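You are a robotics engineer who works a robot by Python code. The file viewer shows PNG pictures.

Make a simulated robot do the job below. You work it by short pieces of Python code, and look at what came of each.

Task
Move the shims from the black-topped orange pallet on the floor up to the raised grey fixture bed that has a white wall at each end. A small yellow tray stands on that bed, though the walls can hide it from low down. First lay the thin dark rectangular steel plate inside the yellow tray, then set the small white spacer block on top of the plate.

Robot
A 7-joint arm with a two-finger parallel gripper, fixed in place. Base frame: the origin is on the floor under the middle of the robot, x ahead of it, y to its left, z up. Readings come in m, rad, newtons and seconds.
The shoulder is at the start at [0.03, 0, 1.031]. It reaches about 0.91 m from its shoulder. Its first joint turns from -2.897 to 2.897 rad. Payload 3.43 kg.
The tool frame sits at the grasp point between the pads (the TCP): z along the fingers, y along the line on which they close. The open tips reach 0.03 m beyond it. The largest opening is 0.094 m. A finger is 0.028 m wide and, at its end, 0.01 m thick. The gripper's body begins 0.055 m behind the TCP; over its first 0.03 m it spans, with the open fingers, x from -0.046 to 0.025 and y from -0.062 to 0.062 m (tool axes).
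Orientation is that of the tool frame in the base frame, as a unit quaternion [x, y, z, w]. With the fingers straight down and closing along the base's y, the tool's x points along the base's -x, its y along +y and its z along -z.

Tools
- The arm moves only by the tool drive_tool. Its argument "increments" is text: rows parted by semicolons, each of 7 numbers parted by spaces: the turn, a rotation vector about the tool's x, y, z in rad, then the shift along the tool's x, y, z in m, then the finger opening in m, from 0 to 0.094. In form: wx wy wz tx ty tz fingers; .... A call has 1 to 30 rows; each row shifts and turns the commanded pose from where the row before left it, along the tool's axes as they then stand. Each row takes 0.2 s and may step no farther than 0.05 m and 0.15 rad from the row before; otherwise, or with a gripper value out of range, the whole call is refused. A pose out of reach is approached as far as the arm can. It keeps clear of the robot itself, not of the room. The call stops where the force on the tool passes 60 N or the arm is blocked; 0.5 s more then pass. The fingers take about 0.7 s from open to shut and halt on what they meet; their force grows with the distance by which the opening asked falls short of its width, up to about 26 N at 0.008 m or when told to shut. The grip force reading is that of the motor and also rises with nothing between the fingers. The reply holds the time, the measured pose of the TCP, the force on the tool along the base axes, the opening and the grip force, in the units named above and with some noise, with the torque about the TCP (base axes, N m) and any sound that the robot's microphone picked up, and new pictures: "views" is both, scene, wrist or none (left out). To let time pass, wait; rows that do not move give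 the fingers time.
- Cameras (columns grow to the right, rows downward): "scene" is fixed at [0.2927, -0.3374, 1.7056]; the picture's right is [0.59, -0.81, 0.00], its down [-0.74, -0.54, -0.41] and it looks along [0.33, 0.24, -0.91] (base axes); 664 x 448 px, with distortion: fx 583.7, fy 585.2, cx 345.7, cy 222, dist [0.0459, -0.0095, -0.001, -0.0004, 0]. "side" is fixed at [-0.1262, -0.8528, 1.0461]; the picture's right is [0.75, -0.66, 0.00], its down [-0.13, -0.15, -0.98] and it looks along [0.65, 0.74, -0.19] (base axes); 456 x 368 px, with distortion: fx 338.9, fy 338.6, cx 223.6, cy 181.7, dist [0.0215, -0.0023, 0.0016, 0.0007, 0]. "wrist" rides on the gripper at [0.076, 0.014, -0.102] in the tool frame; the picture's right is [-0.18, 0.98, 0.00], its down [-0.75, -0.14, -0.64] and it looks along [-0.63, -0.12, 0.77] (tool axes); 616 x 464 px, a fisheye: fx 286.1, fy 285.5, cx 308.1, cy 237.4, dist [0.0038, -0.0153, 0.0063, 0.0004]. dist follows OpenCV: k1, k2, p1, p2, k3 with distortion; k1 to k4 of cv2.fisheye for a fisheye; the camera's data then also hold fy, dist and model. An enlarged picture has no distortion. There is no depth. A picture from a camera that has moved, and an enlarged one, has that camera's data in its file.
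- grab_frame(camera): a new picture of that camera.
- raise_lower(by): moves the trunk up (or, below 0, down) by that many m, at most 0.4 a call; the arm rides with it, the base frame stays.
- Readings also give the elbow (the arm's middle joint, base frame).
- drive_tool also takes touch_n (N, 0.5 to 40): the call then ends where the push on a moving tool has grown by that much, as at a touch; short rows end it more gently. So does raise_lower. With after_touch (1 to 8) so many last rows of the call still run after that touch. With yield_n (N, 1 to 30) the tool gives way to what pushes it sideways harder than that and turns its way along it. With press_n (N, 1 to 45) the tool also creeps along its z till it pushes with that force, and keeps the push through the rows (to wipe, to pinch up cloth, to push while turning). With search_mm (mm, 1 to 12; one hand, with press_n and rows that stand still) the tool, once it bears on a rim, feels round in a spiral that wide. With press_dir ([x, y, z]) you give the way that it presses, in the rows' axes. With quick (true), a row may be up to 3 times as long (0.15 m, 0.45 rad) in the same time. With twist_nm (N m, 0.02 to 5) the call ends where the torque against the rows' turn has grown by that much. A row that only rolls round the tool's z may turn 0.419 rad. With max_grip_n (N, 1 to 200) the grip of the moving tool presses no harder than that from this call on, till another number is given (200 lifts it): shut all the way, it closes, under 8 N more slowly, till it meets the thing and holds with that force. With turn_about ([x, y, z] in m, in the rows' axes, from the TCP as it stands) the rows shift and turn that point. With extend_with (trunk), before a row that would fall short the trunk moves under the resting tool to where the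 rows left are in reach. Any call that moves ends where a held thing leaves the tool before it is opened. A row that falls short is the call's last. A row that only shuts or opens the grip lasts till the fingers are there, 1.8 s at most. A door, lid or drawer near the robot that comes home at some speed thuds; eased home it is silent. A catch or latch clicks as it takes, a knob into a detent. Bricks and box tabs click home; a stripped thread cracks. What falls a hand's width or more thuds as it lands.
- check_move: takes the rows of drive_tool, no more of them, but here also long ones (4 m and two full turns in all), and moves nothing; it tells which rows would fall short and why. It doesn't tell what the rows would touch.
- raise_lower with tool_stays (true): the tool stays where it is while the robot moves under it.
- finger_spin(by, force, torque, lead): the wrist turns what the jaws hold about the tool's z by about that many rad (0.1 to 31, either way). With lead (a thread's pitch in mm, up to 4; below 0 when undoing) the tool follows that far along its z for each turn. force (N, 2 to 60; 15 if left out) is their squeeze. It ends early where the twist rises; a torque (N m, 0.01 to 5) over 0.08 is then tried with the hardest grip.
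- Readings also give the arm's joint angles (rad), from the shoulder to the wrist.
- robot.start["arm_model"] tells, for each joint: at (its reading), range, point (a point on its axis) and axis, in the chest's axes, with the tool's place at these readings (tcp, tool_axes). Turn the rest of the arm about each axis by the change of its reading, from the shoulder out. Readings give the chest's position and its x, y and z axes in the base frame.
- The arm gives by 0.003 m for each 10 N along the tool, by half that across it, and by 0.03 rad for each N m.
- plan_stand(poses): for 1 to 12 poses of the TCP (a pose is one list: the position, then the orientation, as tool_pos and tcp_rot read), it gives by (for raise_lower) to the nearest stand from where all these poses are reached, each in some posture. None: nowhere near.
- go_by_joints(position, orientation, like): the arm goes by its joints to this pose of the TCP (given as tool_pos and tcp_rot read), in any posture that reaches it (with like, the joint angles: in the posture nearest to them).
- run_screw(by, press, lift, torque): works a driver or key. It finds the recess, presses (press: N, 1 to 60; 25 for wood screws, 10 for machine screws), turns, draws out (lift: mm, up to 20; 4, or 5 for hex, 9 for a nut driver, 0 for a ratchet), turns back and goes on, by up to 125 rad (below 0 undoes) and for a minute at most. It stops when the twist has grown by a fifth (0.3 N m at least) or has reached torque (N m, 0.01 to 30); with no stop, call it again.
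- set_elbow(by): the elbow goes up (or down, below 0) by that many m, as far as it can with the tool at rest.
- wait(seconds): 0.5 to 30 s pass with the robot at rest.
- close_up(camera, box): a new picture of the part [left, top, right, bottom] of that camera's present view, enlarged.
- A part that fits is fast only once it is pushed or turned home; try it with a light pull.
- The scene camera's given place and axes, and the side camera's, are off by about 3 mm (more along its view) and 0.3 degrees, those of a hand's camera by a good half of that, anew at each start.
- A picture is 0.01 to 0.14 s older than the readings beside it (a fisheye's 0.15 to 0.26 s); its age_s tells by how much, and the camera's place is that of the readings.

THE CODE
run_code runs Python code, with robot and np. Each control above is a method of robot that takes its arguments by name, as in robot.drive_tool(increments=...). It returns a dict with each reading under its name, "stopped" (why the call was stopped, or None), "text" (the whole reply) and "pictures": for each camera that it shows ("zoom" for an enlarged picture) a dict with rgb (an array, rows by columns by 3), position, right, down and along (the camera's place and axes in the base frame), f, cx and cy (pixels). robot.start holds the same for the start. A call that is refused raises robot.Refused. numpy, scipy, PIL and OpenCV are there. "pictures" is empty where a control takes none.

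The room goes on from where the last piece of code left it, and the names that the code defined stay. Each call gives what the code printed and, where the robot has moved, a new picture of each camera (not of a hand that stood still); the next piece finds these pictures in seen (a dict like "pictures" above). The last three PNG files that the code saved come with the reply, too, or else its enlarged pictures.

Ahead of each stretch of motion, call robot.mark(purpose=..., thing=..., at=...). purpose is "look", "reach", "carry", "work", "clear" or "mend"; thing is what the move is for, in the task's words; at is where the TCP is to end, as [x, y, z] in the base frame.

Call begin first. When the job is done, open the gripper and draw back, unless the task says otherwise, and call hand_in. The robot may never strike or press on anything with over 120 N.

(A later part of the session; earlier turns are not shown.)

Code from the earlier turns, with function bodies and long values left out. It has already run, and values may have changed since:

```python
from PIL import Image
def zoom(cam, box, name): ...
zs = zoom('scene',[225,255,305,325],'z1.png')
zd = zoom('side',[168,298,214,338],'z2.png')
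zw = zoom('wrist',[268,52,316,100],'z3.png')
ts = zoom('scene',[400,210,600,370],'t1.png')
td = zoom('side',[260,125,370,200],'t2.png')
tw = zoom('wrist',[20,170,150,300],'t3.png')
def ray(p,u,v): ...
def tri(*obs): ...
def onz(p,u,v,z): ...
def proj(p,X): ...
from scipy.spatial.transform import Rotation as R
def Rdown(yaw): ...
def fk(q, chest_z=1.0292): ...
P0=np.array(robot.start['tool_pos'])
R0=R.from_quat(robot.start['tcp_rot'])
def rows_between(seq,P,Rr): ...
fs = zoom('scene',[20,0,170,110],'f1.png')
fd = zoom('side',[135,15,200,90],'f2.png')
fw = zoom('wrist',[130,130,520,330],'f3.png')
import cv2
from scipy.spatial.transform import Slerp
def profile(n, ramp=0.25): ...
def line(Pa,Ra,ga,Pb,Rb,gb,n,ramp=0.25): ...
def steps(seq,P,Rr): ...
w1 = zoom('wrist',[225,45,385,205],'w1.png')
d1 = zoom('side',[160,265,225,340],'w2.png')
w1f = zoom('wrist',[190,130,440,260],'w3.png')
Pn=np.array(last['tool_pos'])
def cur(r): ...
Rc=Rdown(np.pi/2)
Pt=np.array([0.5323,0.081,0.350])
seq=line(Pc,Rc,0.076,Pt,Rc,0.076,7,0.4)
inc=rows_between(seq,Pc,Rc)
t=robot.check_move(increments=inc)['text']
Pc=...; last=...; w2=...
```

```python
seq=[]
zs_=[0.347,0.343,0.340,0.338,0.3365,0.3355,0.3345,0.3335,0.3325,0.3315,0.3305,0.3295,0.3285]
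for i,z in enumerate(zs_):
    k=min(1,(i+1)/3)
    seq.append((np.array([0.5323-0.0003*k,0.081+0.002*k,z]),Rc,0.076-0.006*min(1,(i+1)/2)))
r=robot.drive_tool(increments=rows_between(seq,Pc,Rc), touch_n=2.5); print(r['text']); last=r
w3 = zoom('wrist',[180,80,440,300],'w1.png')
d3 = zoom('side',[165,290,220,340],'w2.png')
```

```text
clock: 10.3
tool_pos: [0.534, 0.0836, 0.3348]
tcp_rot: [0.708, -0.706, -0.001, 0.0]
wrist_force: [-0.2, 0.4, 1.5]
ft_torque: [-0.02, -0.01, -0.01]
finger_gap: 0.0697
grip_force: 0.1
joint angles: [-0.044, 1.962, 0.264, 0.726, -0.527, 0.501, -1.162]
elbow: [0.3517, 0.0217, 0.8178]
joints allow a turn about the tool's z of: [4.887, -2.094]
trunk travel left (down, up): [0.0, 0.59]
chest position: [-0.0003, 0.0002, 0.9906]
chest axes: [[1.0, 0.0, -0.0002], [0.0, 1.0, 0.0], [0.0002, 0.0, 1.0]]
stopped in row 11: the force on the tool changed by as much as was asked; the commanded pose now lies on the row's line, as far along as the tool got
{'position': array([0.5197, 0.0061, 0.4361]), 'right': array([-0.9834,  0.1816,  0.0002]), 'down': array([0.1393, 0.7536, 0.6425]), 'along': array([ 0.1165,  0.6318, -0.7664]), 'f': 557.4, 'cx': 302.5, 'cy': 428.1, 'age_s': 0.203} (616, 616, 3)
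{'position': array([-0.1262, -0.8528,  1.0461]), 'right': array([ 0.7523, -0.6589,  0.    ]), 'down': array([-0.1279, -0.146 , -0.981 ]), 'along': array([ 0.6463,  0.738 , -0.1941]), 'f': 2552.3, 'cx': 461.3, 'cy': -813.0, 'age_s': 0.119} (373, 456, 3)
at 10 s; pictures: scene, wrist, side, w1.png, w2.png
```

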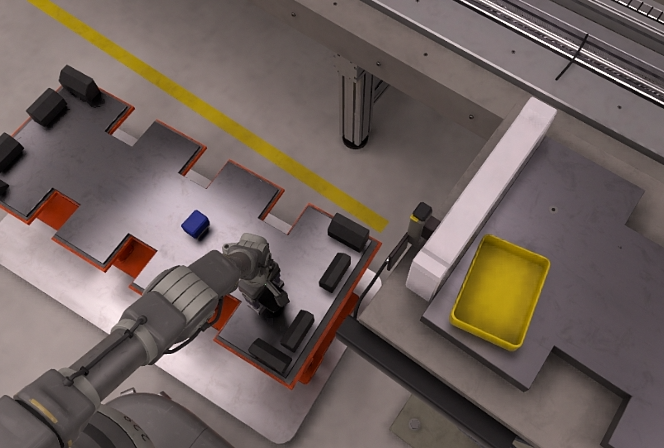

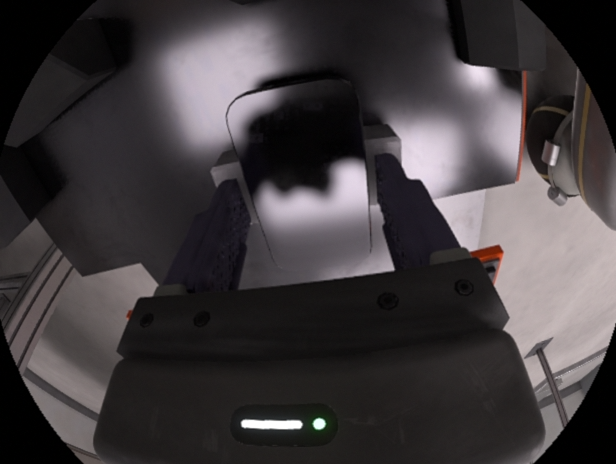

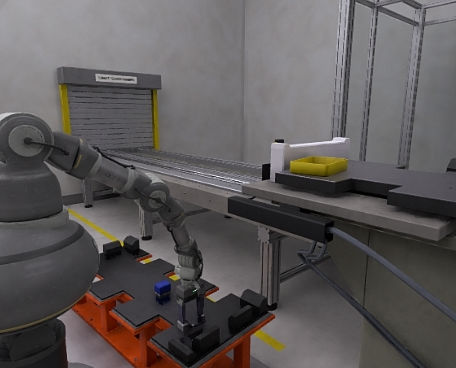

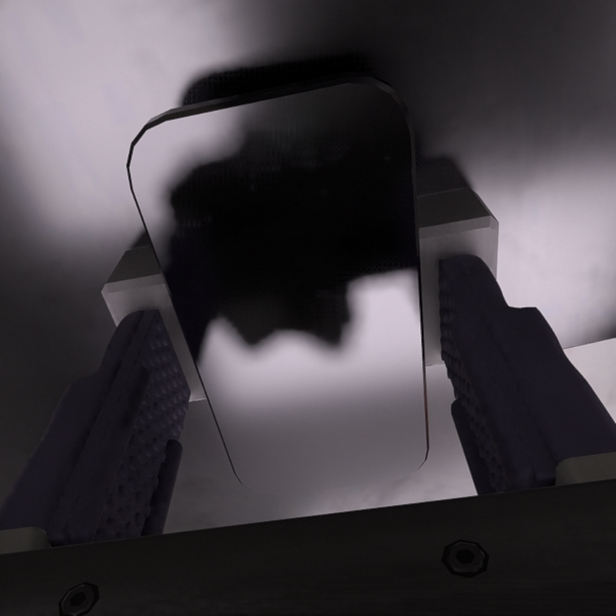

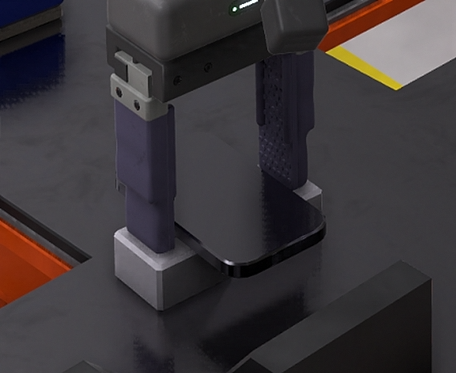

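```python
pl=np.array([onz(w3,u,v,0.310) for u,v in [(130,187),(232,470),(175,115),(352,82),(411,125),(428,448)]]); print(pl.T)
print(np.array([onz(w3,u,v,0.305) for u,v in [(159,309),(191,395),(440,261),(441,355)]]).T)
r=robot.drive_tool(increments='0 0 0 0 0 -0.0008 0.064; 0 0 0 0 0 0 0.0; 0 0 0 0 0 0 0.0; 0 0 0 0 0 0 0.0'); print(r['text']); last=r
w4 = zoom('wrist',[180,80,440,300],'w1.png')
d4 = zoom('side',[165,290,220,340],'w2.png')
```

```text
[[0.5632 0.5638 0.5491 0.5135 0.5027 0.5027]
 [0.0362 0.123  0.0248 0.0256 0.0352 0.1248]
 [0.31   0.31   0.31   0.31   0.31   0.31  ]]
[[0.569  0.5694 0.4968 0.4972]
 [0.0676 0.0958 0.0677 0.0952]
 [0.305  0.305  0.305  0.305 ]]
clock: 12.0
tool_pos: [0.5324, 0.0843, 0.3339]
tcp_rot: [0.708, -0.706, -0.001, 0.0]
wrist_force: [0.6, 0.5, 0.2]
mean force: [-0.05, 0.3, -0.29]
ft_torque: [-0.01, -0.01, 0.03]
finger_gap: 0.0597
grip_force: 26.5
joint angles: [-0.044, 1.958, 0.262, 0.735, -0.527, 0.497, -1.159]
elbow: [0.3504, 0.0219, 0.823]
joints allow a turn about the tool's z of: [4.887, -2.094]
trunk travel left (down, up): [0.0, 0.59]
chest position: [-0.0, 0.0003, 0.9905]
chest axes: [[1.0, 0.0, -0.0006], [0.0, 1.0, -0.0001], [0.0006, 0.0001, 1.0]]
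{'position': array([0.5195, 0.0062, 0.4366]), 'right': array([-0.9834,  0.1815,  0.0008]), 'down': array([0.1396, 0.7536, 0.6423]), 'along': array([ 0.116 ,  0.6318, -0.7665]), 'f': 557.4, 'cx': 302.5, 'cy': 428.1, 'age_s': 0.197} (616, 616, 3)
{'position': array([-0.1262, -0.8528,  1.0461]), 'right': array([ 0.7523, -0.6589,  0.    ]), 'down': array([-0.1279, -0.146 , -0.981 ]), 'along': array([ 0.6463,  0.738 , -0.1941]), 'f': 2552.3, 'cx': 461.3, 'cy': -813.0, 'age_s': 0.08} (373, 456, 3)
at 12 s; pictures: scene, wrist, side, w1.png, w2.png
```

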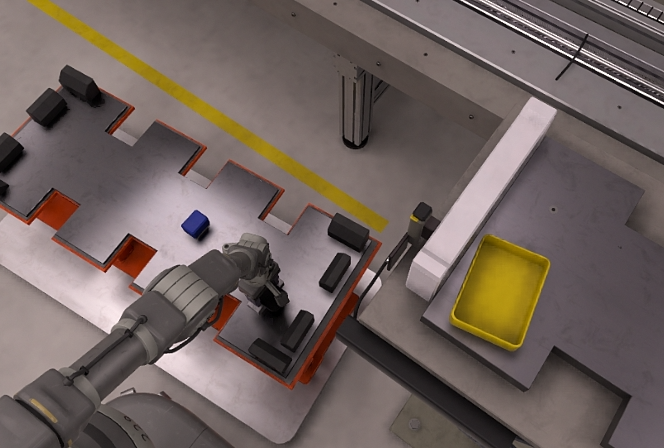

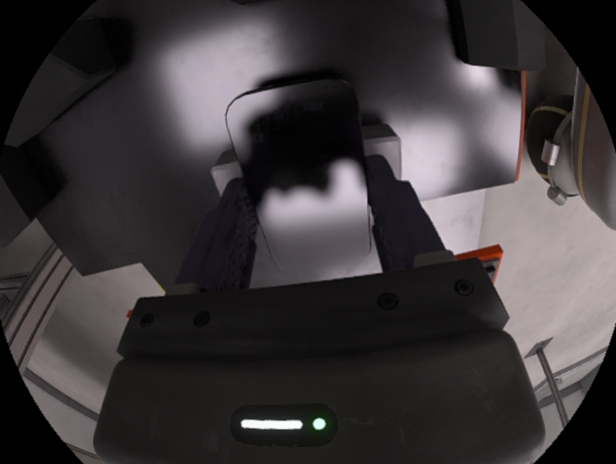

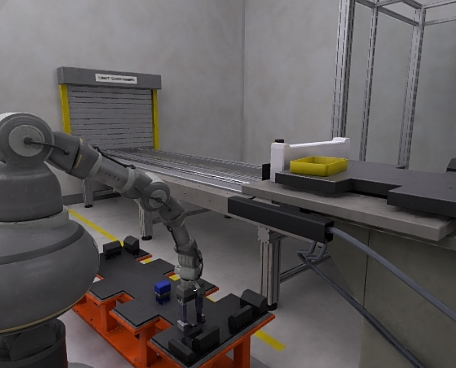

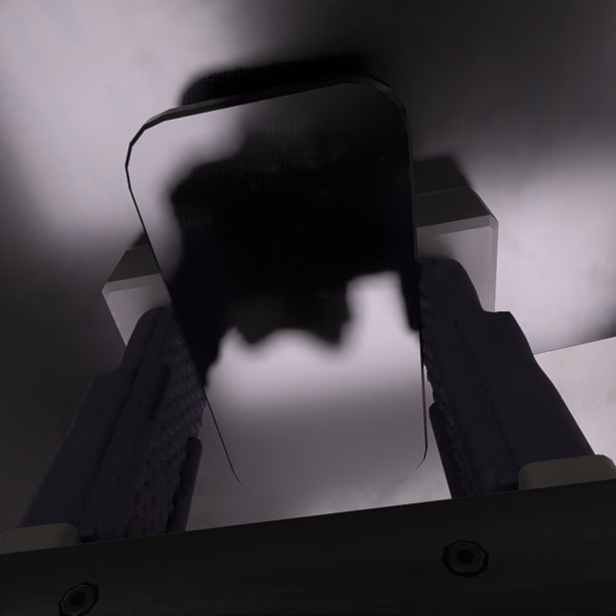

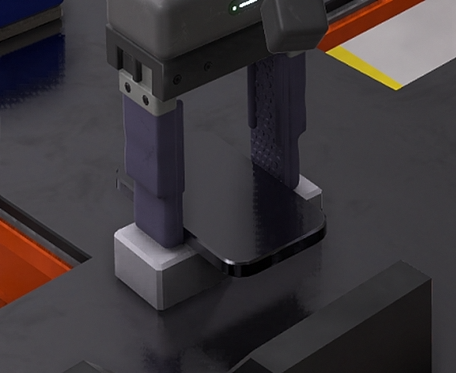

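```python
robot.mark(purpose='carry', thing='thin dark steel plate', at=[0.617,-0.368,0.934])
Pc=np.array([0.533,0.0835,0.334])
Pt=Pc+[0,0,0.07]
seq=line(Pc,Rc,0,Pt,Rc,0,7,0.5)
r=robot.drive_tool(increments=rows_between(seq,Pc,Rc)); print(r['text']); last=r
if r['stopped'] is None and r['finger_gap']>0.057:
    r=robot.raise_lower(by=0.2); print(r['text']); last=r
w5 = zoom('wrist',[180,80,440,300],'w1.png')
d5 = zoom('side',[150,190,220,260],'w2.png')
```

```text
clock: 13.9
tool_pos: [0.5316, 0.0827, 0.4063]
tcp_rot: [0.708, -0.706, -0.001, 0.0]
wrist_force: [-0.5, 0.0, -3.6]
ft_torque: [0.02, -0.02, -0.01]
finger_gap: 0.0597
grip_force: 25.5
joint angles: [-0.042, 1.691, 0.195, 1.11, -0.532, 0.389, -1.058]
elbow: [0.3863, 0.021, 0.9104]
joints allow a turn about the tool's z of: [5.061, -2.269]
trunk travel left (down, up): [0.0, 0.59]
chest position: [-0.0, 0.0003, 0.9906]
chest axes: [[1.0, 0.0, -0.0005], [0.0, 1.0, -0.0001], [0.0005, 0.0001, 1.0]]
clock: 17.1
tool_pos: [0.5326, 0.0832, 0.6066]
tcp_rot: [0.708, -0.706, -0.001, 0.0]
wrist_force: [-0.3, -0.2, -4.0]
ft_torque: [0.01, 0.0, -0.05]
finger_gap: 0.0597
grip_force: 26.1
joint angles: [-0.04, 1.691, 0.195, 1.11, -0.534, 0.389, -1.058]
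elbow: [0.3878, 0.0227, 1.1118]
trunk travel left (down, up): [-0.2, 0.39]
chest position: [0.0005, -0.0002, 1.1899]
chest axes: [[1.0, 0.0, -0.0005], [0.0, 1.0, -0.0001], [0.0005, 0.0001, 1.0]]
{'position': array([0.5188, 0.0074, 0.7081]), 'right': array([-0.9837,  0.1801,  0.0019]), 'down': array([0.1392, 0.7534, 0.6426]), 'along': array([ 0.1143,  0.6323, -0.7662]), 'f': 557.4, 'cx': 302.5, 'cy': 428.1, 'age_s': 0.222} (616, 616, 3)
{'position': array([-0.1262, -0.8528,  1.0461]), 'right': array([ 0.7523, -0.6589,  0.    ]), 'down': array([-0.1279, -0.146 , -0.981 ]), 'along': array([ 0.6463,  0.738 , -0.1941]), 'f': 1805.3, 'cx': 433.4, 'cy': -44.3, 'age_s': 0.105} (373, 456, 3)
at 17 s; pictures: scene, wrist, side, w1.png, w2.png
```

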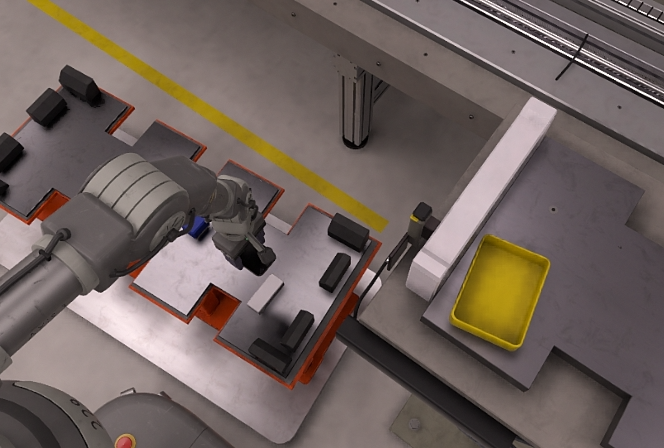

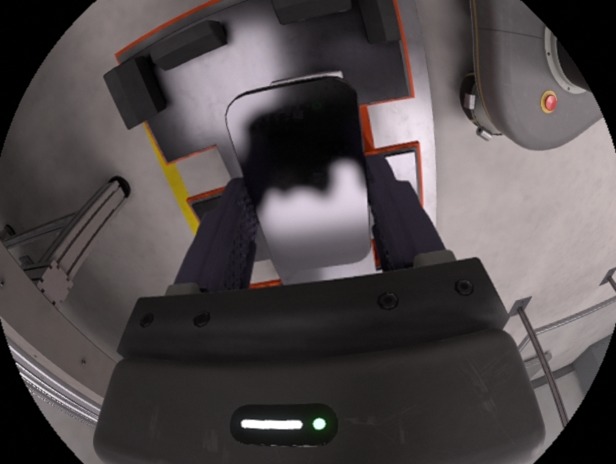

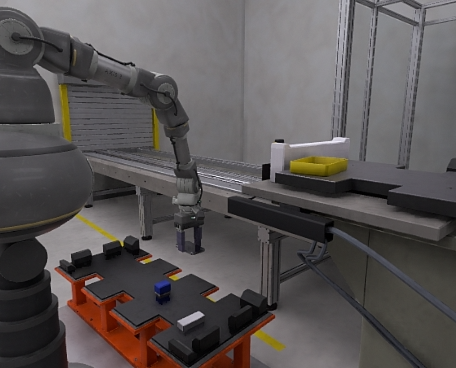

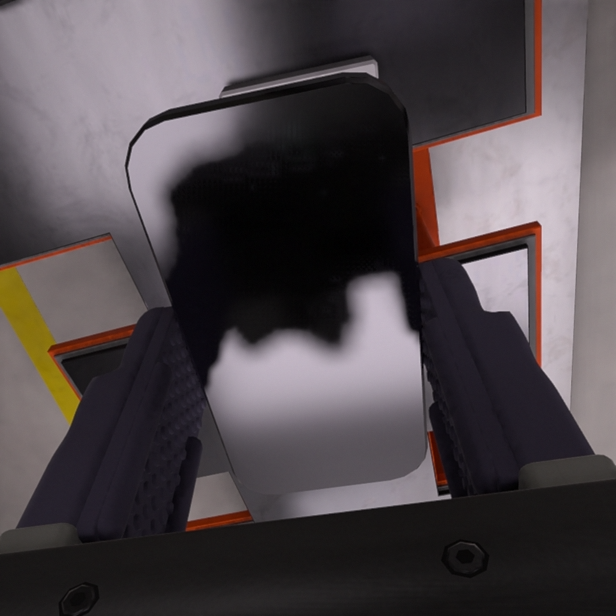

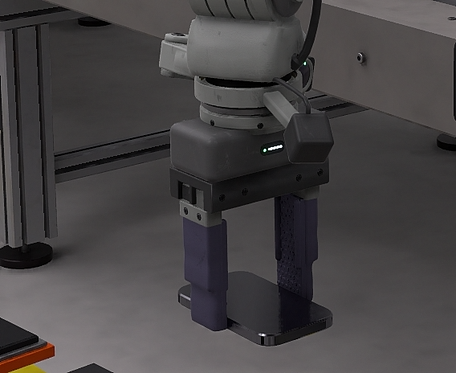

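```python
ts2 = zoom('scene',[435,225,565,360],'t1.png')
td2 = zoom('side',[280,140,356,192],'t2.png')
bs = zoom('scene',[225,255,305,325],'t3.png')
from scipy.optimize import least_squares
def adj(p,x,Rt=None):
    q=dict(p)
    t=x[:3]; w=x[3:]
    if Rt is not None: t=Rt.apply(t); w=Rt.apply(w)
    Rr=R.from_rotvec(w)
    q['position']=p['position']+t
    for k in ['right','down','along']: q[k]=Rr.apply(p[k])
    return q
R90=Rdown(np.pi/2)
cams={'zs':(zs,0,None),'ts':(ts,0,None),'fs':(fs,0,None),'zd':(zd,1,None),'td':(td,1,None),'fd':(fd,1,None),'d1':(d1,1,None),'zw':(zw,2,R0),'tw':(tw,2,R0),'fw':(fw,2,R0),'w1':(w1,2,R90),'w2':(w2,2,R90),'w3':(w3,2,R90),'w1f':(w1f,2,R90)}
pts={'b1':[('zs',292,361),('zd',156,253),('zw',211,186),('w1',489,257),('w2',470,210),('w3',490,226)],
 'b2':[('zs',444,169),('zd',354,160),('w1',107,332),('w2',131,272),('w3',107,293)],
 'b3':[('zs',219,309),('zd',103,216),('zw',315,158),('w1',497,403)],
 'notch':[('zs',184,296),('zd',72,247),('zw',375,137),('w1',490,445)],
 't1':[('ts',388,382),('td',280,196),('tw',221,274)],
 't2':[('ts',199,299),('td',126,181),('tw',310,234)],
 't3':[('ts',472,140),('td',363,172),('tw',398,394)],
 'bed':[('ts',116,295),('td',64,228),('tw',370,190)],
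 'bed2':[('ts',484,376),('td',382,251),('tw',153,322)],
 'hole':[('ts',482,1),('td',386,198),('tw',283,463)],
 's1':[('fs',407,213),('fd',246,197)],
 's2':[('fs',450,175),('fd',267,199)],
}
known=[(P0+[0,-0.0555,-0.0295],'fs',505,372),(P0+[0,-0.0555,-0.0295],'fd',253,331),(np.array([0.5291,0.083,0.4312])+[-0.0465,0,-0.0295],'d1',160,164)]
names=list(pts); X0=np.array([tri(*[(cams[c][0],u,v) for c,u,v in pts[n]])[0] for n in names])
wn=['zw','w1','w2','w3']; grp={'zw':0,'tw':0,'fw':0,'w1':1,'w1f':1,'w2':2,'w3':3}
def getcam(c,x):
    p,i,Rt=cams[c]; e=x[6*i:6*i+6].copy()
    if i==2: e=e+x[18+6*grp[c]:24+6*grp[c]]
    return adj(p,e,Rt)
def res(x):
    X=x[42:].reshape(-1,3); o=[]
    for n,Xi in zip(names,X):
        for c,u,v in pts[n]: o+=list((proj(getcam(c,x),Xi)-[u,v])/(3 if n[0]=='t' else 1.5))
    for Xi,c,u,v in known: o+=list((proj(getcam(c,x),Xi)-[u,v])/(6 if c=='fs' else 3))
    sig=[0.003]*3+[0.005]*3
    o+=list(x[:6]/sig)+list(x[6:12]/sig)+list(x[12:18]/sig/0.55)+list(x[18:42]/np.tile([0.0006]*3+[0.002]*3,4))
    o.append((X[0,2]-0.304)/0.0007)
    return np.array(o)
sol=least_squares(res,np.r_[np.zeros(42),X0.ravel()]); xb=sol.x
print(sol.cost, xb[:18].reshape(3,6))
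for n,Xi in zip(names,xb[42:].reshape(-1,3)): print(n,Xi)
```

```text
{'position': array([ 0.2927, -0.3374,  1.7056]), 'right': array([ 0.5859, -0.8104,  0.    ]), 'down': array([-0.7402, -0.5352, -0.4071]), 'along': array([ 0.3299,  0.2386, -0.9134]), 'f': 1942.2, 'cx': -179.0, 'cy': -10.0, 'age_s': 0.064} (447, 664, 3)
{'position': array([-0.1262, -0.8528,  1.0461]), 'right': array([ 0.7523, -0.6589,  0.    ]), 'down': array([-0.1279, -0.146 , -0.981 ]), 'along': array([ 0.6463,  0.738 , -0.1941]), 'f': 2046.0, 'cx': -340.4, 'cy': 281.0, 'age_s': 0.105} (373, 456, 3)
{'position': array([ 0.2927, -0.3374,  1.7056]), 'right': array([ 0.5859, -0.8104,  0.    ]), 'down': array([-0.7402, -0.5352, -0.4071]), 'along': array([ 0.3299,  0.2386, -0.9134]), 'f': 3740.0, 'cx': 847.7, 'cy': -210.6, 'age_s': 0.064} (447, 664, 3)
3831.815246226541 [[-0.0174 -0.0119  0.0114  0.0144 -0.0096 -0.0258]
 [-0.0018 -0.0038  0.0245 -0.0152  0.0031  0.0043]
 [-0.0094 -0.0078  0.0079 -0.0072  0.0002 -0.0094]]
b1 [0.4906 0.0708 0.301 ]
b2 [0.5848 0.071  0.2999]
b3 [0.4894 0.108  0.2973]
notch [0.4887 0.1298 0.2732]
t1 [ 0.5703 -0.4258  0.9242]
t2 [ 0.5526 -0.3302  0.9245]
t3 [ 0.7016 -0.4036  0.9262]
bed [ 0.5388 -0.2945  0.8962]
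bed2 [ 0.589  -0.476   0.9234]
hole [ 0.7188 -0.4012  0.9696]
s1 [0.4816 0.088  1.2365]
s2 [0.4968 0.0872 1.2368]
at 17 s; pictures: t1.png, t2.png, t3.png
```

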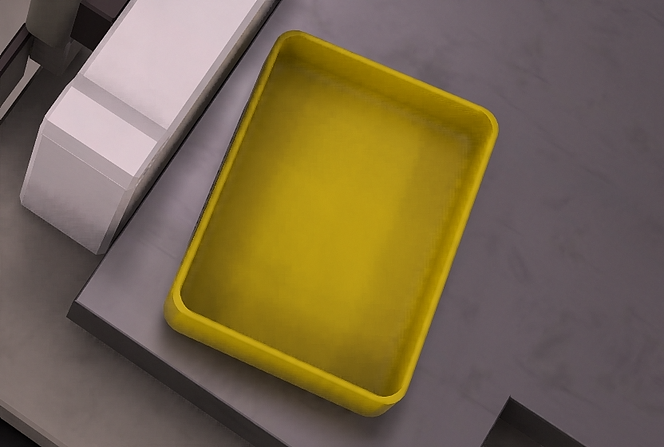

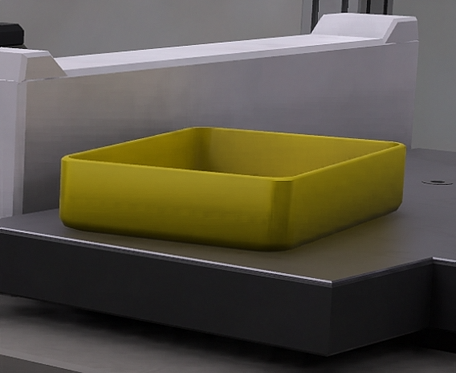

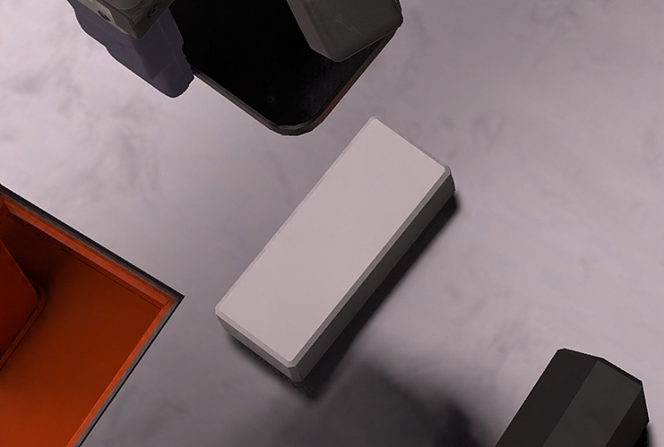

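```python
pts['bed2']=[('ts',484,376),('td',382,251),('tw',153,322)]
pts['hole']=[('ts',482,1),('td',386,198)]
names=list(pts); X0=np.array([tri(*[(cams[c][0],u,v) for c,u,v in pts[n]])[0] for n in names])
sol=least_squares(res,np.r_[np.zeros(42),X0.ravel()],loss='soft_l1'); xb=sol.x
print(sol.cost, xb[:18].reshape(3,6))
for n,Xi in zip(names,xb[42:].reshape(-1,3)): print(n,Xi,[(c,np.round(proj(getcam(c,xb),Xi)-[u,v],1).tolist()) for c,u,v in pts[n]])
for Xi,c,u,v in known: print(c,proj(getcam(c,xb),Xi)-[u,v])
def ortho(p,c,yaw,z,half=(0.09,0.07),res_=0.00025):
    # picture: up = +long axis, left = +cross axis
    a=np.array([np.cos(yaw),np.sin(yaw),0]); b=np.array([-np.sin(yaw),np.cos(yaw),0])
    s=np.arange(half[0],-half[0]-1e-9,-res_); t=np.arange(half[1],-half[1]-1e-9,-res_)
    X=np.array([c[0],c[1],z])+s[:,None,None]*a+t[None,:,None]*b
    q=X-p['position']; zz=q@p['along']
    u=p['cx']+p['f']*(q@p['right'])/zz; v=p['cy']+p['f']*(q@p['down'])/zz
    return cv2.remap(p['rgb'],u.astype(np.float32),v.astype(np.float32),cv2.INTER_CUBIC)
tsA=adj(ts2,xb[:6]); tdA=adj(td2,xb[6:12])
Image.fromarray(ortho(tsA,(0.62,-0.368),np.radians(10),0.93)).save('o1.png')
```

```text
97.13657676610669 [[-0.0001 -0.0013  0.0015  0.0023 -0.0035 -0.002 ]
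 [-0.0004  0.0004 -0.0001 -0.0022  0.0013 -0.0002]
 [-0.0015 -0.0009  0.0011  0.0021 -0.0008 -0.0011]]
b1 [0.4852 0.0634 0.3041] [('zs', [-0.5, -0.7]), ('zd', [0.9, 0.4]), ('zw', [-0.0, -0.7]), ('w1', [-0.8, -0.2]), ('w2', [1.0, -0.2]), ('w3', [-0.1, 0.4])]
b2 [0.5808 0.0638 0.3029] [('zs', [1.0, -0.3]), ('zd', [0.0, -0.2]), ('w1', [1.0, 0.2]), ('w2', [-6.8, -0.0]), ('w3', [1.5, -0.1])]
b3 [0.4847 0.1002 0.3016] [('zs', [-0.9, 0.2]), ('zd', [-1.0, 0.5]), ('zw', [-1.4, 1.1]), ('w1', [-0.4, 0.5])]
notch [0.4841 0.1217 0.2779] [('zs', [0.3, 0.5]), ('zd', [-0.1, -0.7]), ('zw', [1.0, -0.1]), ('w1', [-0.1, -0.7])]
t1 [ 0.5646 -0.427   0.9294] [('ts', [-1.3, -0.4]), ('td', [0.4, 1.8]), ('tw', [-1.3, 2.7])]
t2 [ 0.5474 -0.3333  0.9285] [('ts', [-0.2, -0.9]), ('td', [-1.0, 3.3]), ('tw', [-1.8, 2.3])]
t3 [ 0.6981 -0.4022  0.9291] [('ts', [-0.6, -0.6]), ('td', [0.3, 1.0]), ('tw', [-1.1, 0.6])]
bed [ 0.5342 -0.2983  0.8988] [('ts', [0.0, -0.2]), ('td', [-0.4, 0.6]), ('tw', [-0.4, 0.5])]
bed2 [ 0.6032 -0.4678  0.9057] [('ts', [1.4, 0.9]), ('td', [-0.4, -9.4]), ('tw', [101.2, -17.3])]
hole [ 0.7879 -0.3715  0.9009] [('ts', [-0.3, 0.0]), ('td', [0.3, -0.1])]
s1 [0.4841 0.0919 1.2258] [('fs', [-0.1, 0.0]), ('fd', [0.3, 0.0])]
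s2 [0.4991 0.0914 1.2262] [('fs', [-0.0, 0.0]), ('fd', [0.0, 0.0])]
fs [2.4354 1.594 ]
fd [ 0.7884 -1.7209]
d1 [0.8535 1.1524]
at 17 s; pictures: o1.png
```

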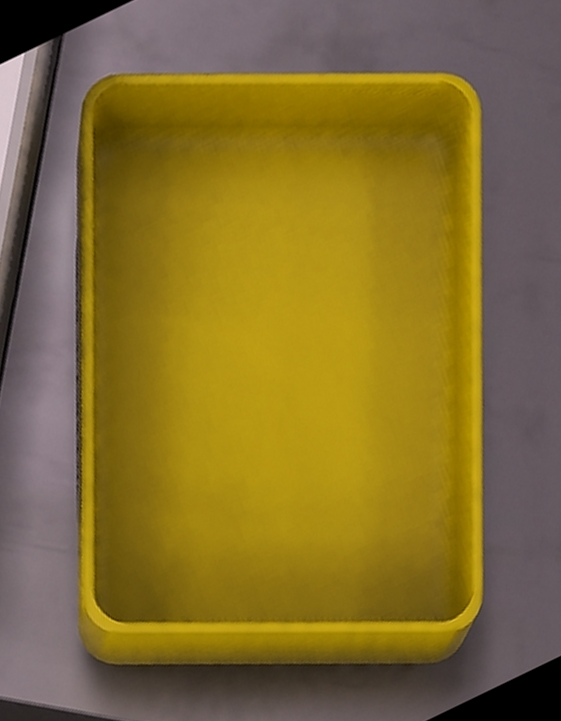

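```python
def totool(p,r):
    # camera data expressed in the tool frame (nominal mount)
    q=dict(p)
    q['position']=np.array([0.076,0.014,-0.102])
    for k in ['right','down','along']: q[k]=MOUNT[k]
    return q
MOUNT={k:np.mean([R.from_quat([0.708,-0.706,-0.001,0.0003]).inv().apply(w[k]) for w in (w1,w2,w3,w4,w5)],0) for k in ['right','down','along']}
print(MOUNT)
w5t=totool(w5,None)
print(np.array([onz(w5t,u,v,0.024) for u,v in [(129,187),(231,470),(175,114),(352,81),(410,125),(427,450),(275,493),(390,479)]]).T)
from scipy.interpolate import BSpline
def curve(ctrl,Ra,Rb,ga,gb,n,ramp=0.2,rot=(0.0,0.85)):
    ctrl=np.array(ctrl,float); k=min(3,len(ctrl)-1)
    kn=np.r_[np.zeros(k),np.linspace(0,1,len(ctrl)-k+1),np.ones(k)]
    u=np.linspace(0,1,2000); X=BSpline(kn,ctrl,k)(u)
    d=np.diff(X,axis=0); ds=np.linalg.norm(d,axis=1); T=d/ds[:,None]
    turn=np.r_[0,np.linalg.norm(np.diff(T,axis=0),axis=1)]
    L=np.r_[0,np.cumsum(ds+0.03*turn)]; L/=L[-1]
    sl=Slerp([0,1],R.concatenate([Ra,Rb])); out=[]
    for s in profile(n,ramp):
        p=np.array([np.interp(s,L,X[:,j]) for j in range(3)])
        a=np.clip((s-rot[0])/(rot[1]-rot[0]),0,1); a=a*a*(3-2*a)
        out.append((p,sl(a),ga+(gb-ga)*a))
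    return out
Pc=np.array([0.5325,0.083,0.606]); Rc=R.from_quat([0.708,-0.706,-0.001,0.0])
yawT=np.radians(10.2); RT=Rdown(yawT)
Pt=np.array([0.622,-0.3684,0.985])
seq=curve([Pc,[0.533,0.083,0.85],[0.54,0.04,1.08],[0.59,-0.22,1.09],[0.622,-0.3684,1.085],Pt],Rc,RT,0,0,30)
print(steps(seq,Pc,Rc)); print(np.array([s[0] for s in seq]))
inc=rows_between(seq,Pc,Rc)
print(robot.check_move(increments=inc)['text'])
```

```text
{'right': array([-0.1837,  0.983 ,  0.0004]), 'down': array([-0.7543, -0.1407, -0.6413]), 'along': array([-0.6303, -0.1181,  0.7674])}
[[ 0.0462 -0.0402  0.0578  0.0569  0.0472 -0.043  -0.053  -0.0534]
 [-0.0298 -0.0306 -0.0154  0.0201  0.0307  0.0303 -0.0193  0.0182]
 [ 0.024   0.024   0.024   0.024   0.024   0.024   0.024   0.024 ]]
(np.float64(0.03776775334301697), 0.09576171935754403)
[[ 0.5325  0.083   0.611 ]
 [ 0.5325  0.083   0.6256]
 [ 0.5326  0.0828  0.6488]
 [ 0.5328  0.0823  0.679 ]
 [ 0.533   0.0813  0.7141]
 [ 0.5333  0.0796  0.7517]
 [ 0.5338  0.0772  0.7894]
 [ 0.5345  0.0737  0.8267]
 [ 0.5353  0.0689  0.8636]
 [ 0.5365  0.0625  0.8998]
 [ 0.5381  0.0538  0.9347]
 [ 0.5402  0.0422  0.9678]
 [ 0.543   0.027   0.9979]
 [ 0.5465  0.0076  1.024 ]
 [ 0.551  -0.0162  1.0452]
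 [ 0.5563 -0.0441  1.0616]
 [ 0.5623 -0.0753  1.0732]
 [ 0.5688 -0.1088  1.0806]
 [ 0.5757 -0.1439  1.0848]
 [ 0.5829 -0.1801  1.0866]
 [ 0.5904 -0.2171  1.0871]
 [ 0.5978 -0.2535  1.0866]
 [ 0.6049 -0.2875  1.0834]
 [ 0.6112 -0.3176  1.0753]
 [ 0.6162 -0.3412  1.0609]
 [ 0.6194 -0.3565  1.0416]
 [ 0.6212 -0.3645  1.0204]
 [ 0.6218 -0.3676  1.0018]
 [ 0.622  -0.3684  0.9893]
 [ 0.622  -0.3684  0.985 ]]
every row is in reach
at 17 s; pictures: scene, wrist, side
```

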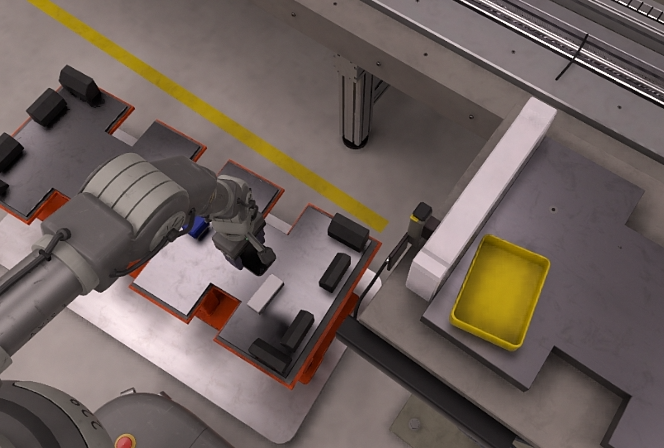

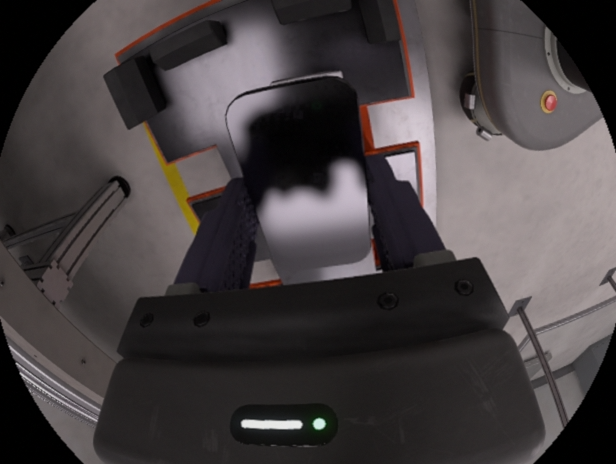

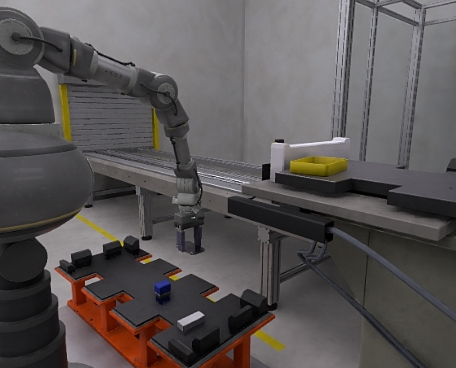

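```python
r=robot.drive_tool(increments=inc); print(r['text']); last=r; Pc=Pt; Rc=RT
w6 = zoom('wrist',[170,55,450,295],'w1.png')
d6 = zoom('side',[270,105,370,190],'w2.png')
s6 = zoom('scene',[420,200,620,380],'w3.png')
```

```text
clock: 23.5
tool_pos: [0.6195, -0.3687, 0.9847]
tcp_rot: [-0.089, 0.996, -0.001, -0.001]
wrist_force: [0.6, 0.9, -3.4]
ft_torque: [0.0, -0.02, 0.02]
finger_gap: 0.0597
grip_force: 26.4
joint angles: [0.565, 1.318, 0.03, 0.529, -0.031, 1.295, -0.728]
elbow: [0.3364, -0.1911, 1.2433]
joints allow a turn about the tool's z of: [3.84, -2.443]
trunk travel left (down, up): [-0.2, 0.39]
chest position: [0.0006, -0.0007, 1.19]
chest axes: [[1.0, 0.0, -0.0006], [0.0, 1.0, 0.0004], [0.0006, -0.0004, 1.0]]
{'position': array([ 0.5434, -0.3668,  1.0862]), 'right': array([0.0057, 1.    , 0.0003]), 'down': array([ 0.7672, -0.0045,  0.6413]), 'along': array([ 0.6414, -0.0034, -0.7672]), 'f': 485.7, 'cx': 302.7, 'cy': 455.2, 'age_s': 0.209} (616, 616, 3)
{'position': array([-0.1262, -0.8528,  1.0461]), 'right': array([ 0.7523, -0.6589,  0.    ]), 'down': array([-0.1279, -0.146 , -0.981 ]), 'along': array([ 0.6463,  0.738 , -0.1941]), 'f': 1484.6, 'cx': -192.8, 'cy': 336.1, 'age_s': 0.092} (373, 456, 3)
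{'position': array([ 0.2927, -0.3374,  1.7056]), 'right': array([ 0.5859, -0.8104,  0.    ]), 'down': array([-0.7402, -0.5352, -0.4071]), 'along': array([ 0.3299,  0.2386, -0.9134]), 'f': 1457.1, 'cx': -99.8, 'cy': 54.6, 'age_s': 0.117} (447, 664, 3)
at 24 s; pictures: scene, wrist, side, w1.png, w2.png, w3.png
```

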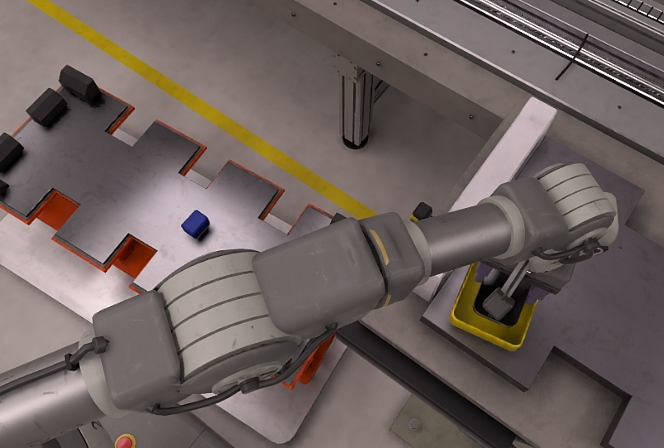

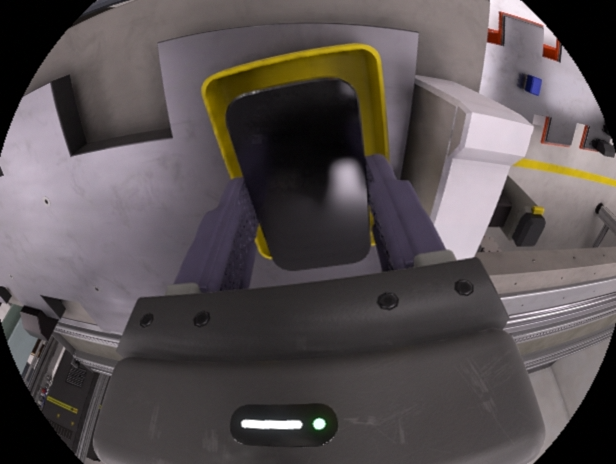

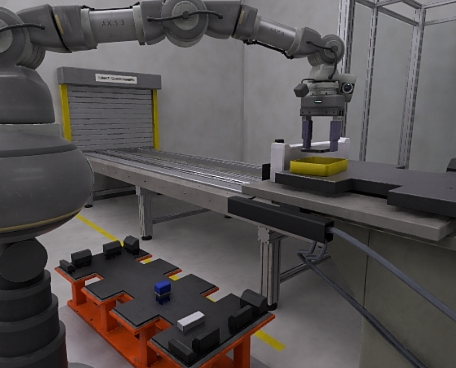

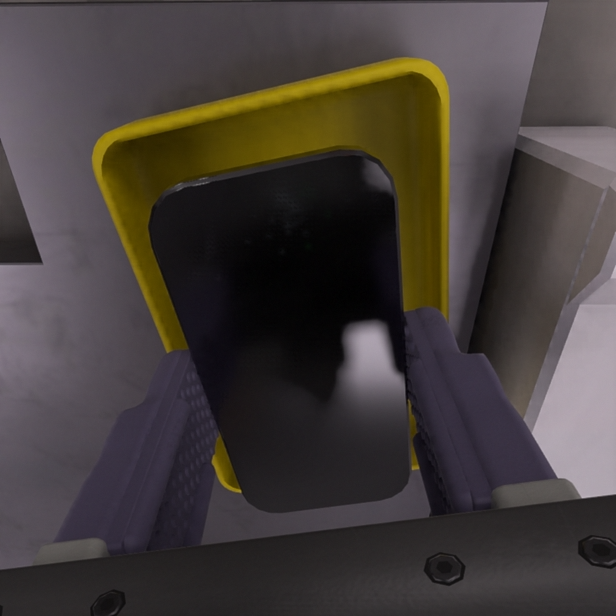

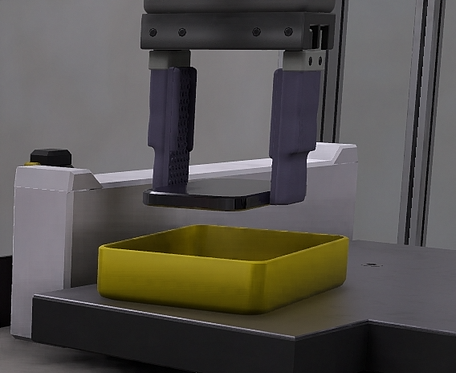

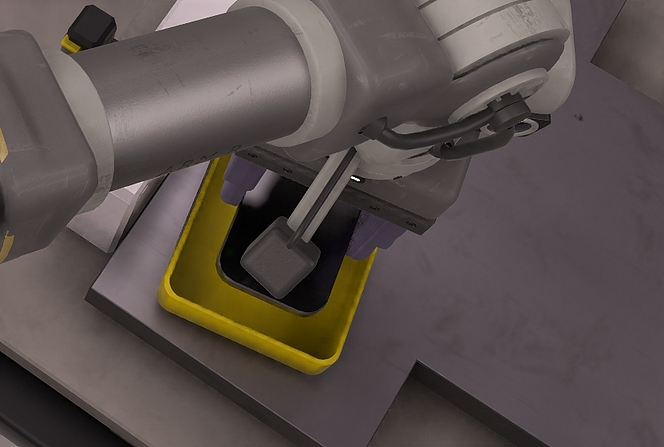

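```python
w6t=totool(w6,None)
for z in [0.054,0.056]:
    print(np.array([onz(w6t,u,v,z) for u,v in [(95,178),(165,347),(213,462),(449,100),(448,310),(125,124),(395,59),(240,492),(417,469)]]).T)
print('plate',np.array([onz(w6t,u,v,0.024) for u,v in [(151,243),(240,490),(397,200),(411,470),(190,183),(340,152),(280,512),(380,500)]]).T)
```

```text
[[ 0.0593  0.0057 -0.0489  0.0591  0.0012  0.0697  0.07   -0.0681 -0.0687]
 [-0.0491 -0.0486 -0.0481  0.0494  0.0495 -0.0355  0.0362 -0.0415  0.0367]
 [ 0.054   0.054   0.054   0.054   0.054   0.054   0.054   0.054   0.054 ]]
[[ 0.0591  0.0048 -0.0505  0.0589  0.0003  0.0696  0.0699 -0.0699 -0.0706]
 [-0.0499 -0.0494 -0.0488  0.0499  0.0499 -0.0361  0.0365 -0.0422  0.037 ]
 [ 0.056   0.056   0.056   0.056   0.056   0.056   0.056   0.056   0.056 ]]
plate [[ 0.0467 -0.0394  0.0452 -0.041   0.0576  0.0573 -0.0532 -0.0537]
 [-0.0297 -0.0306  0.0307  0.0303 -0.0159  0.0189 -0.0189  0.0185]
 [ 0.024   0.024   0.024   0.024   0.024   0.024   0.024   0.024 ]]
at 24 s; pictures: none, as the robot has not moved
```

```python
dz=[0.003]+[0.005]*8+[0.003,0.002,0.0015]+[0.001]*8
rows=[]
for i,d in enumerate(dz):
    k=1 if i<4 else 0
    rows.append('0 0 %.5f %.5f 0 %.5f 0'%(-0.003*k,-0.0005*k,d))
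r=robot.drive_tool(increments='; '.join(rows), touch_n=3); print(r['text']); last=r
w7 = zoom('wrist',[150,55,470,305],'w1.png')
d7 = zoom('side',[270,105,370,190],'w2.png')
s7 = zoom('scene',[420,200,620,380],'w3.png')
```

```text
clock: 27.6
tool_pos: [0.6237, -0.3694, 0.9351]
tcp_rot: [-0.093, 0.996, 0.0, 0.0]
wrist_force: [-0.3, -0.7, -3.9]
ft_torque: [0.01, -0.02, 0.0]
finger_gap: 0.0597
grip_force: 26.1
joint angles: [0.562, 1.431, 0.031, 0.44, -0.033, 1.271, -0.735]
elbow: [0.3403, -0.1936, 1.2031]
joints allow a turn about the tool's z of: [3.84, -2.269]
trunk travel left (down, up): [-0.2, 0.39]
chest position: [0.0005, -0.0007, 1.19]
chest axes: [[1.0, 0.0, -0.0005], [0.0, 1.0, 0.0003], [0.0005, -0.0003, 1.0]]
stopped in row 18: the force on the tool changed by as much as was asked; the commanded pose now lies on the row's line, as far along as the tool got
{'position': array([ 0.5465, -0.3684,  1.0357]), 'right': array([-0.003 ,  1.    ,  0.0001]), 'down': array([0.7664, 0.0021, 0.6424]), 'along': array([ 0.6424,  0.002 , -0.7664]), 'f': 409.6, 'cx': 303.0, 'cy': 428.8, 'age_s': 0.218} (616, 616, 3)
{'position': array([-0.1262, -0.8528,  1.0461]), 'right': array([ 0.7523, -0.6589,  0.    ]), 'down': array([-0.1279, -0.146 , -0.981 ]), 'along': array([ 0.6463,  0.738 , -0.1941]), 'f': 1484.6, 'cx': -192.8, 'cy': 336.1, 'age_s': 0.1} (373, 456, 3)
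{'position': array([ 0.2927, -0.3374,  1.7056]), 'right': array([ 0.5859, -0.8104,  0.    ]), 'down': array([-0.7402, -0.5352, -0.4071]), 'along': array([ 0.3299,  0.2386, -0.9134]), 'f': 1457.1, 'cx': -99.8, 'cy': 54.6, 'age_s': 0.059} (447, 664, 3)
at 28 s; pictures: scene, wrist, side, w1.png, w2.png, w3.png
```

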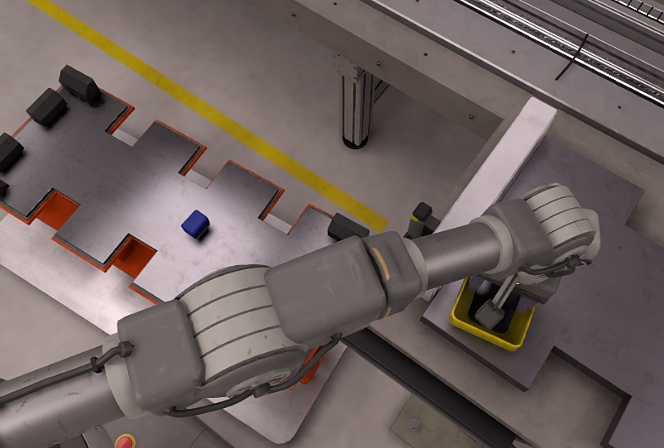

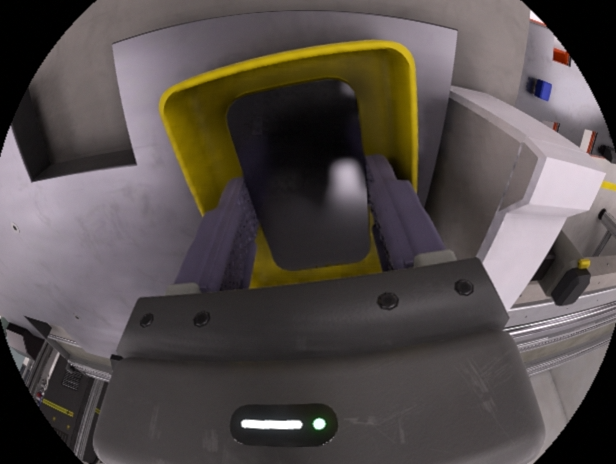

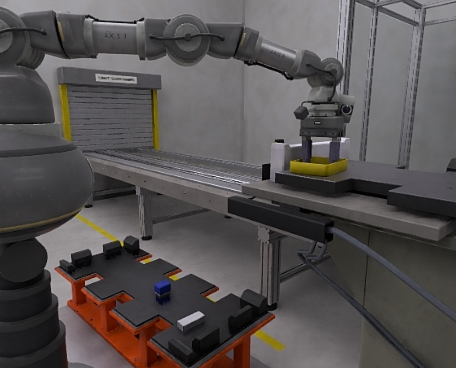

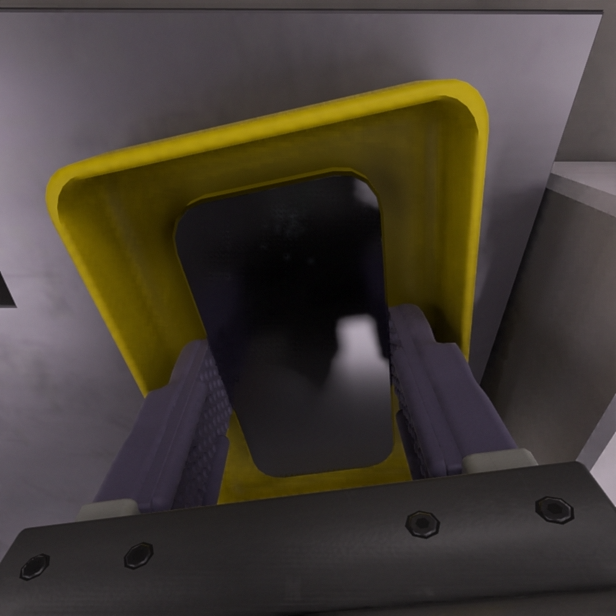

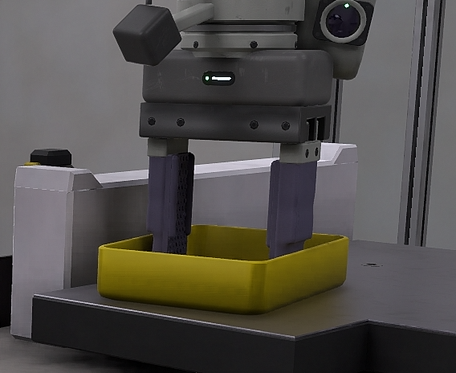

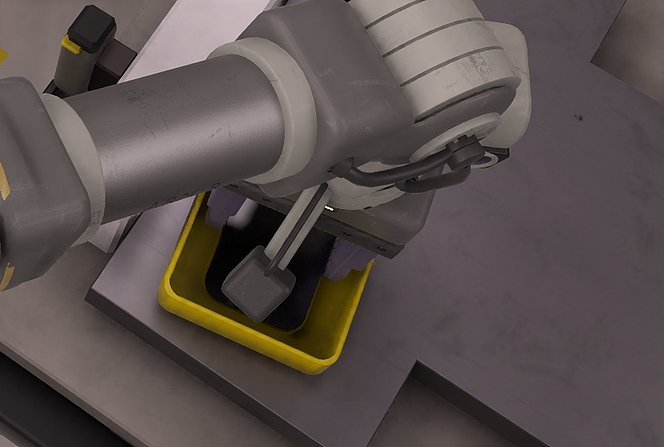

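```python
r=robot.drive_tool(increments='0 0 0 0 0 0.0014 0; 0 0 0 0 0 0 0; 0 0 0 0 0 0 0; 0 0 0 0 0 0 0'); print(r['text']); last=r
if r['wrist_force'][2]>-2:
    robot.mark(purpose='clear', thing='thin dark steel plate', at=[0.623,-0.369,1.0])
    r=robot.drive_tool(increments='0 0 0 0 0 0 0.066; 0 0 0 0 0 0 0.066'); print(r['text']); last=r
w8 = zoom('wrist',[150,55,470,305],'w1.png')
```

```text
clock: 28.5
tool_pos: [0.6232, -0.3691, 0.935]
tcp_rot: [-0.093, 0.996, 0.0, 0.0]
wrist_force: [0.1, -1.4, 0.7]
mean force: [0.06, -0.77, 0.08]
ft_torque: [0.03, -0.02, -0.01]
finger_gap: 0.0597
grip_force: 26.3
joint angles: [0.562, 1.429, 0.031, 0.447, -0.033, 1.265, -0.735]
elbow: [0.3412, -0.1929, 1.2051]
joints allow a turn about the tool's z of: [3.84, -2.269]
trunk travel left (down, up): [-0.2, 0.39]
chest position: [0.0002, -0.0006, 1.1901]
chest axes: [[1.0, -0.0001, -0.0003], [0.0001, 1.0, 0.0003], [0.0003, -0.0003, 1.0]]
clock: 29.9
tool_pos: [0.6239, -0.3671, 0.9348]
tcp_rot: [-0.093, 0.996, 0.0, 0.0]
wrist_force: [-0.9, -0.5, -0.8]
mean force: [-0.12, -0.65, -0.72]
ft_torque: [0.02, 0.0, -0.02]
finger_gap: 0.0658
grip_force: 0.0
joint angles: [0.56, 1.429, 0.031, 0.443, -0.033, 1.269, -0.735]
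elbow: [0.3381, -0.1924, 1.2031]
joints allow a turn about the tool's z of: [3.84, -2.269]
trunk travel left (down, up): [-0.2, 0.39]
chest position: [0.0003, -0.0005, 1.19]
chest axes: [[1.0, 0.0, -0.0003], [0.0, 1.0, 0.0002], [0.0003, -0.0002, 1.0]]
{'position': array([ 0.5463, -0.3669,  1.0371]), 'right': array([-0.0026,  1.    , -0.0015]), 'down': array([0.7667, 0.003 , 0.642 ]), 'along': array([ 0.642 ,  0.0005, -0.7667]), 'f': 409.6, 'cx': 303.0, 'cy': 428.8, 'age_s': 0.206} (616, 616, 3)
at 30 s; pictures: scene, wrist, side, w1.png
```

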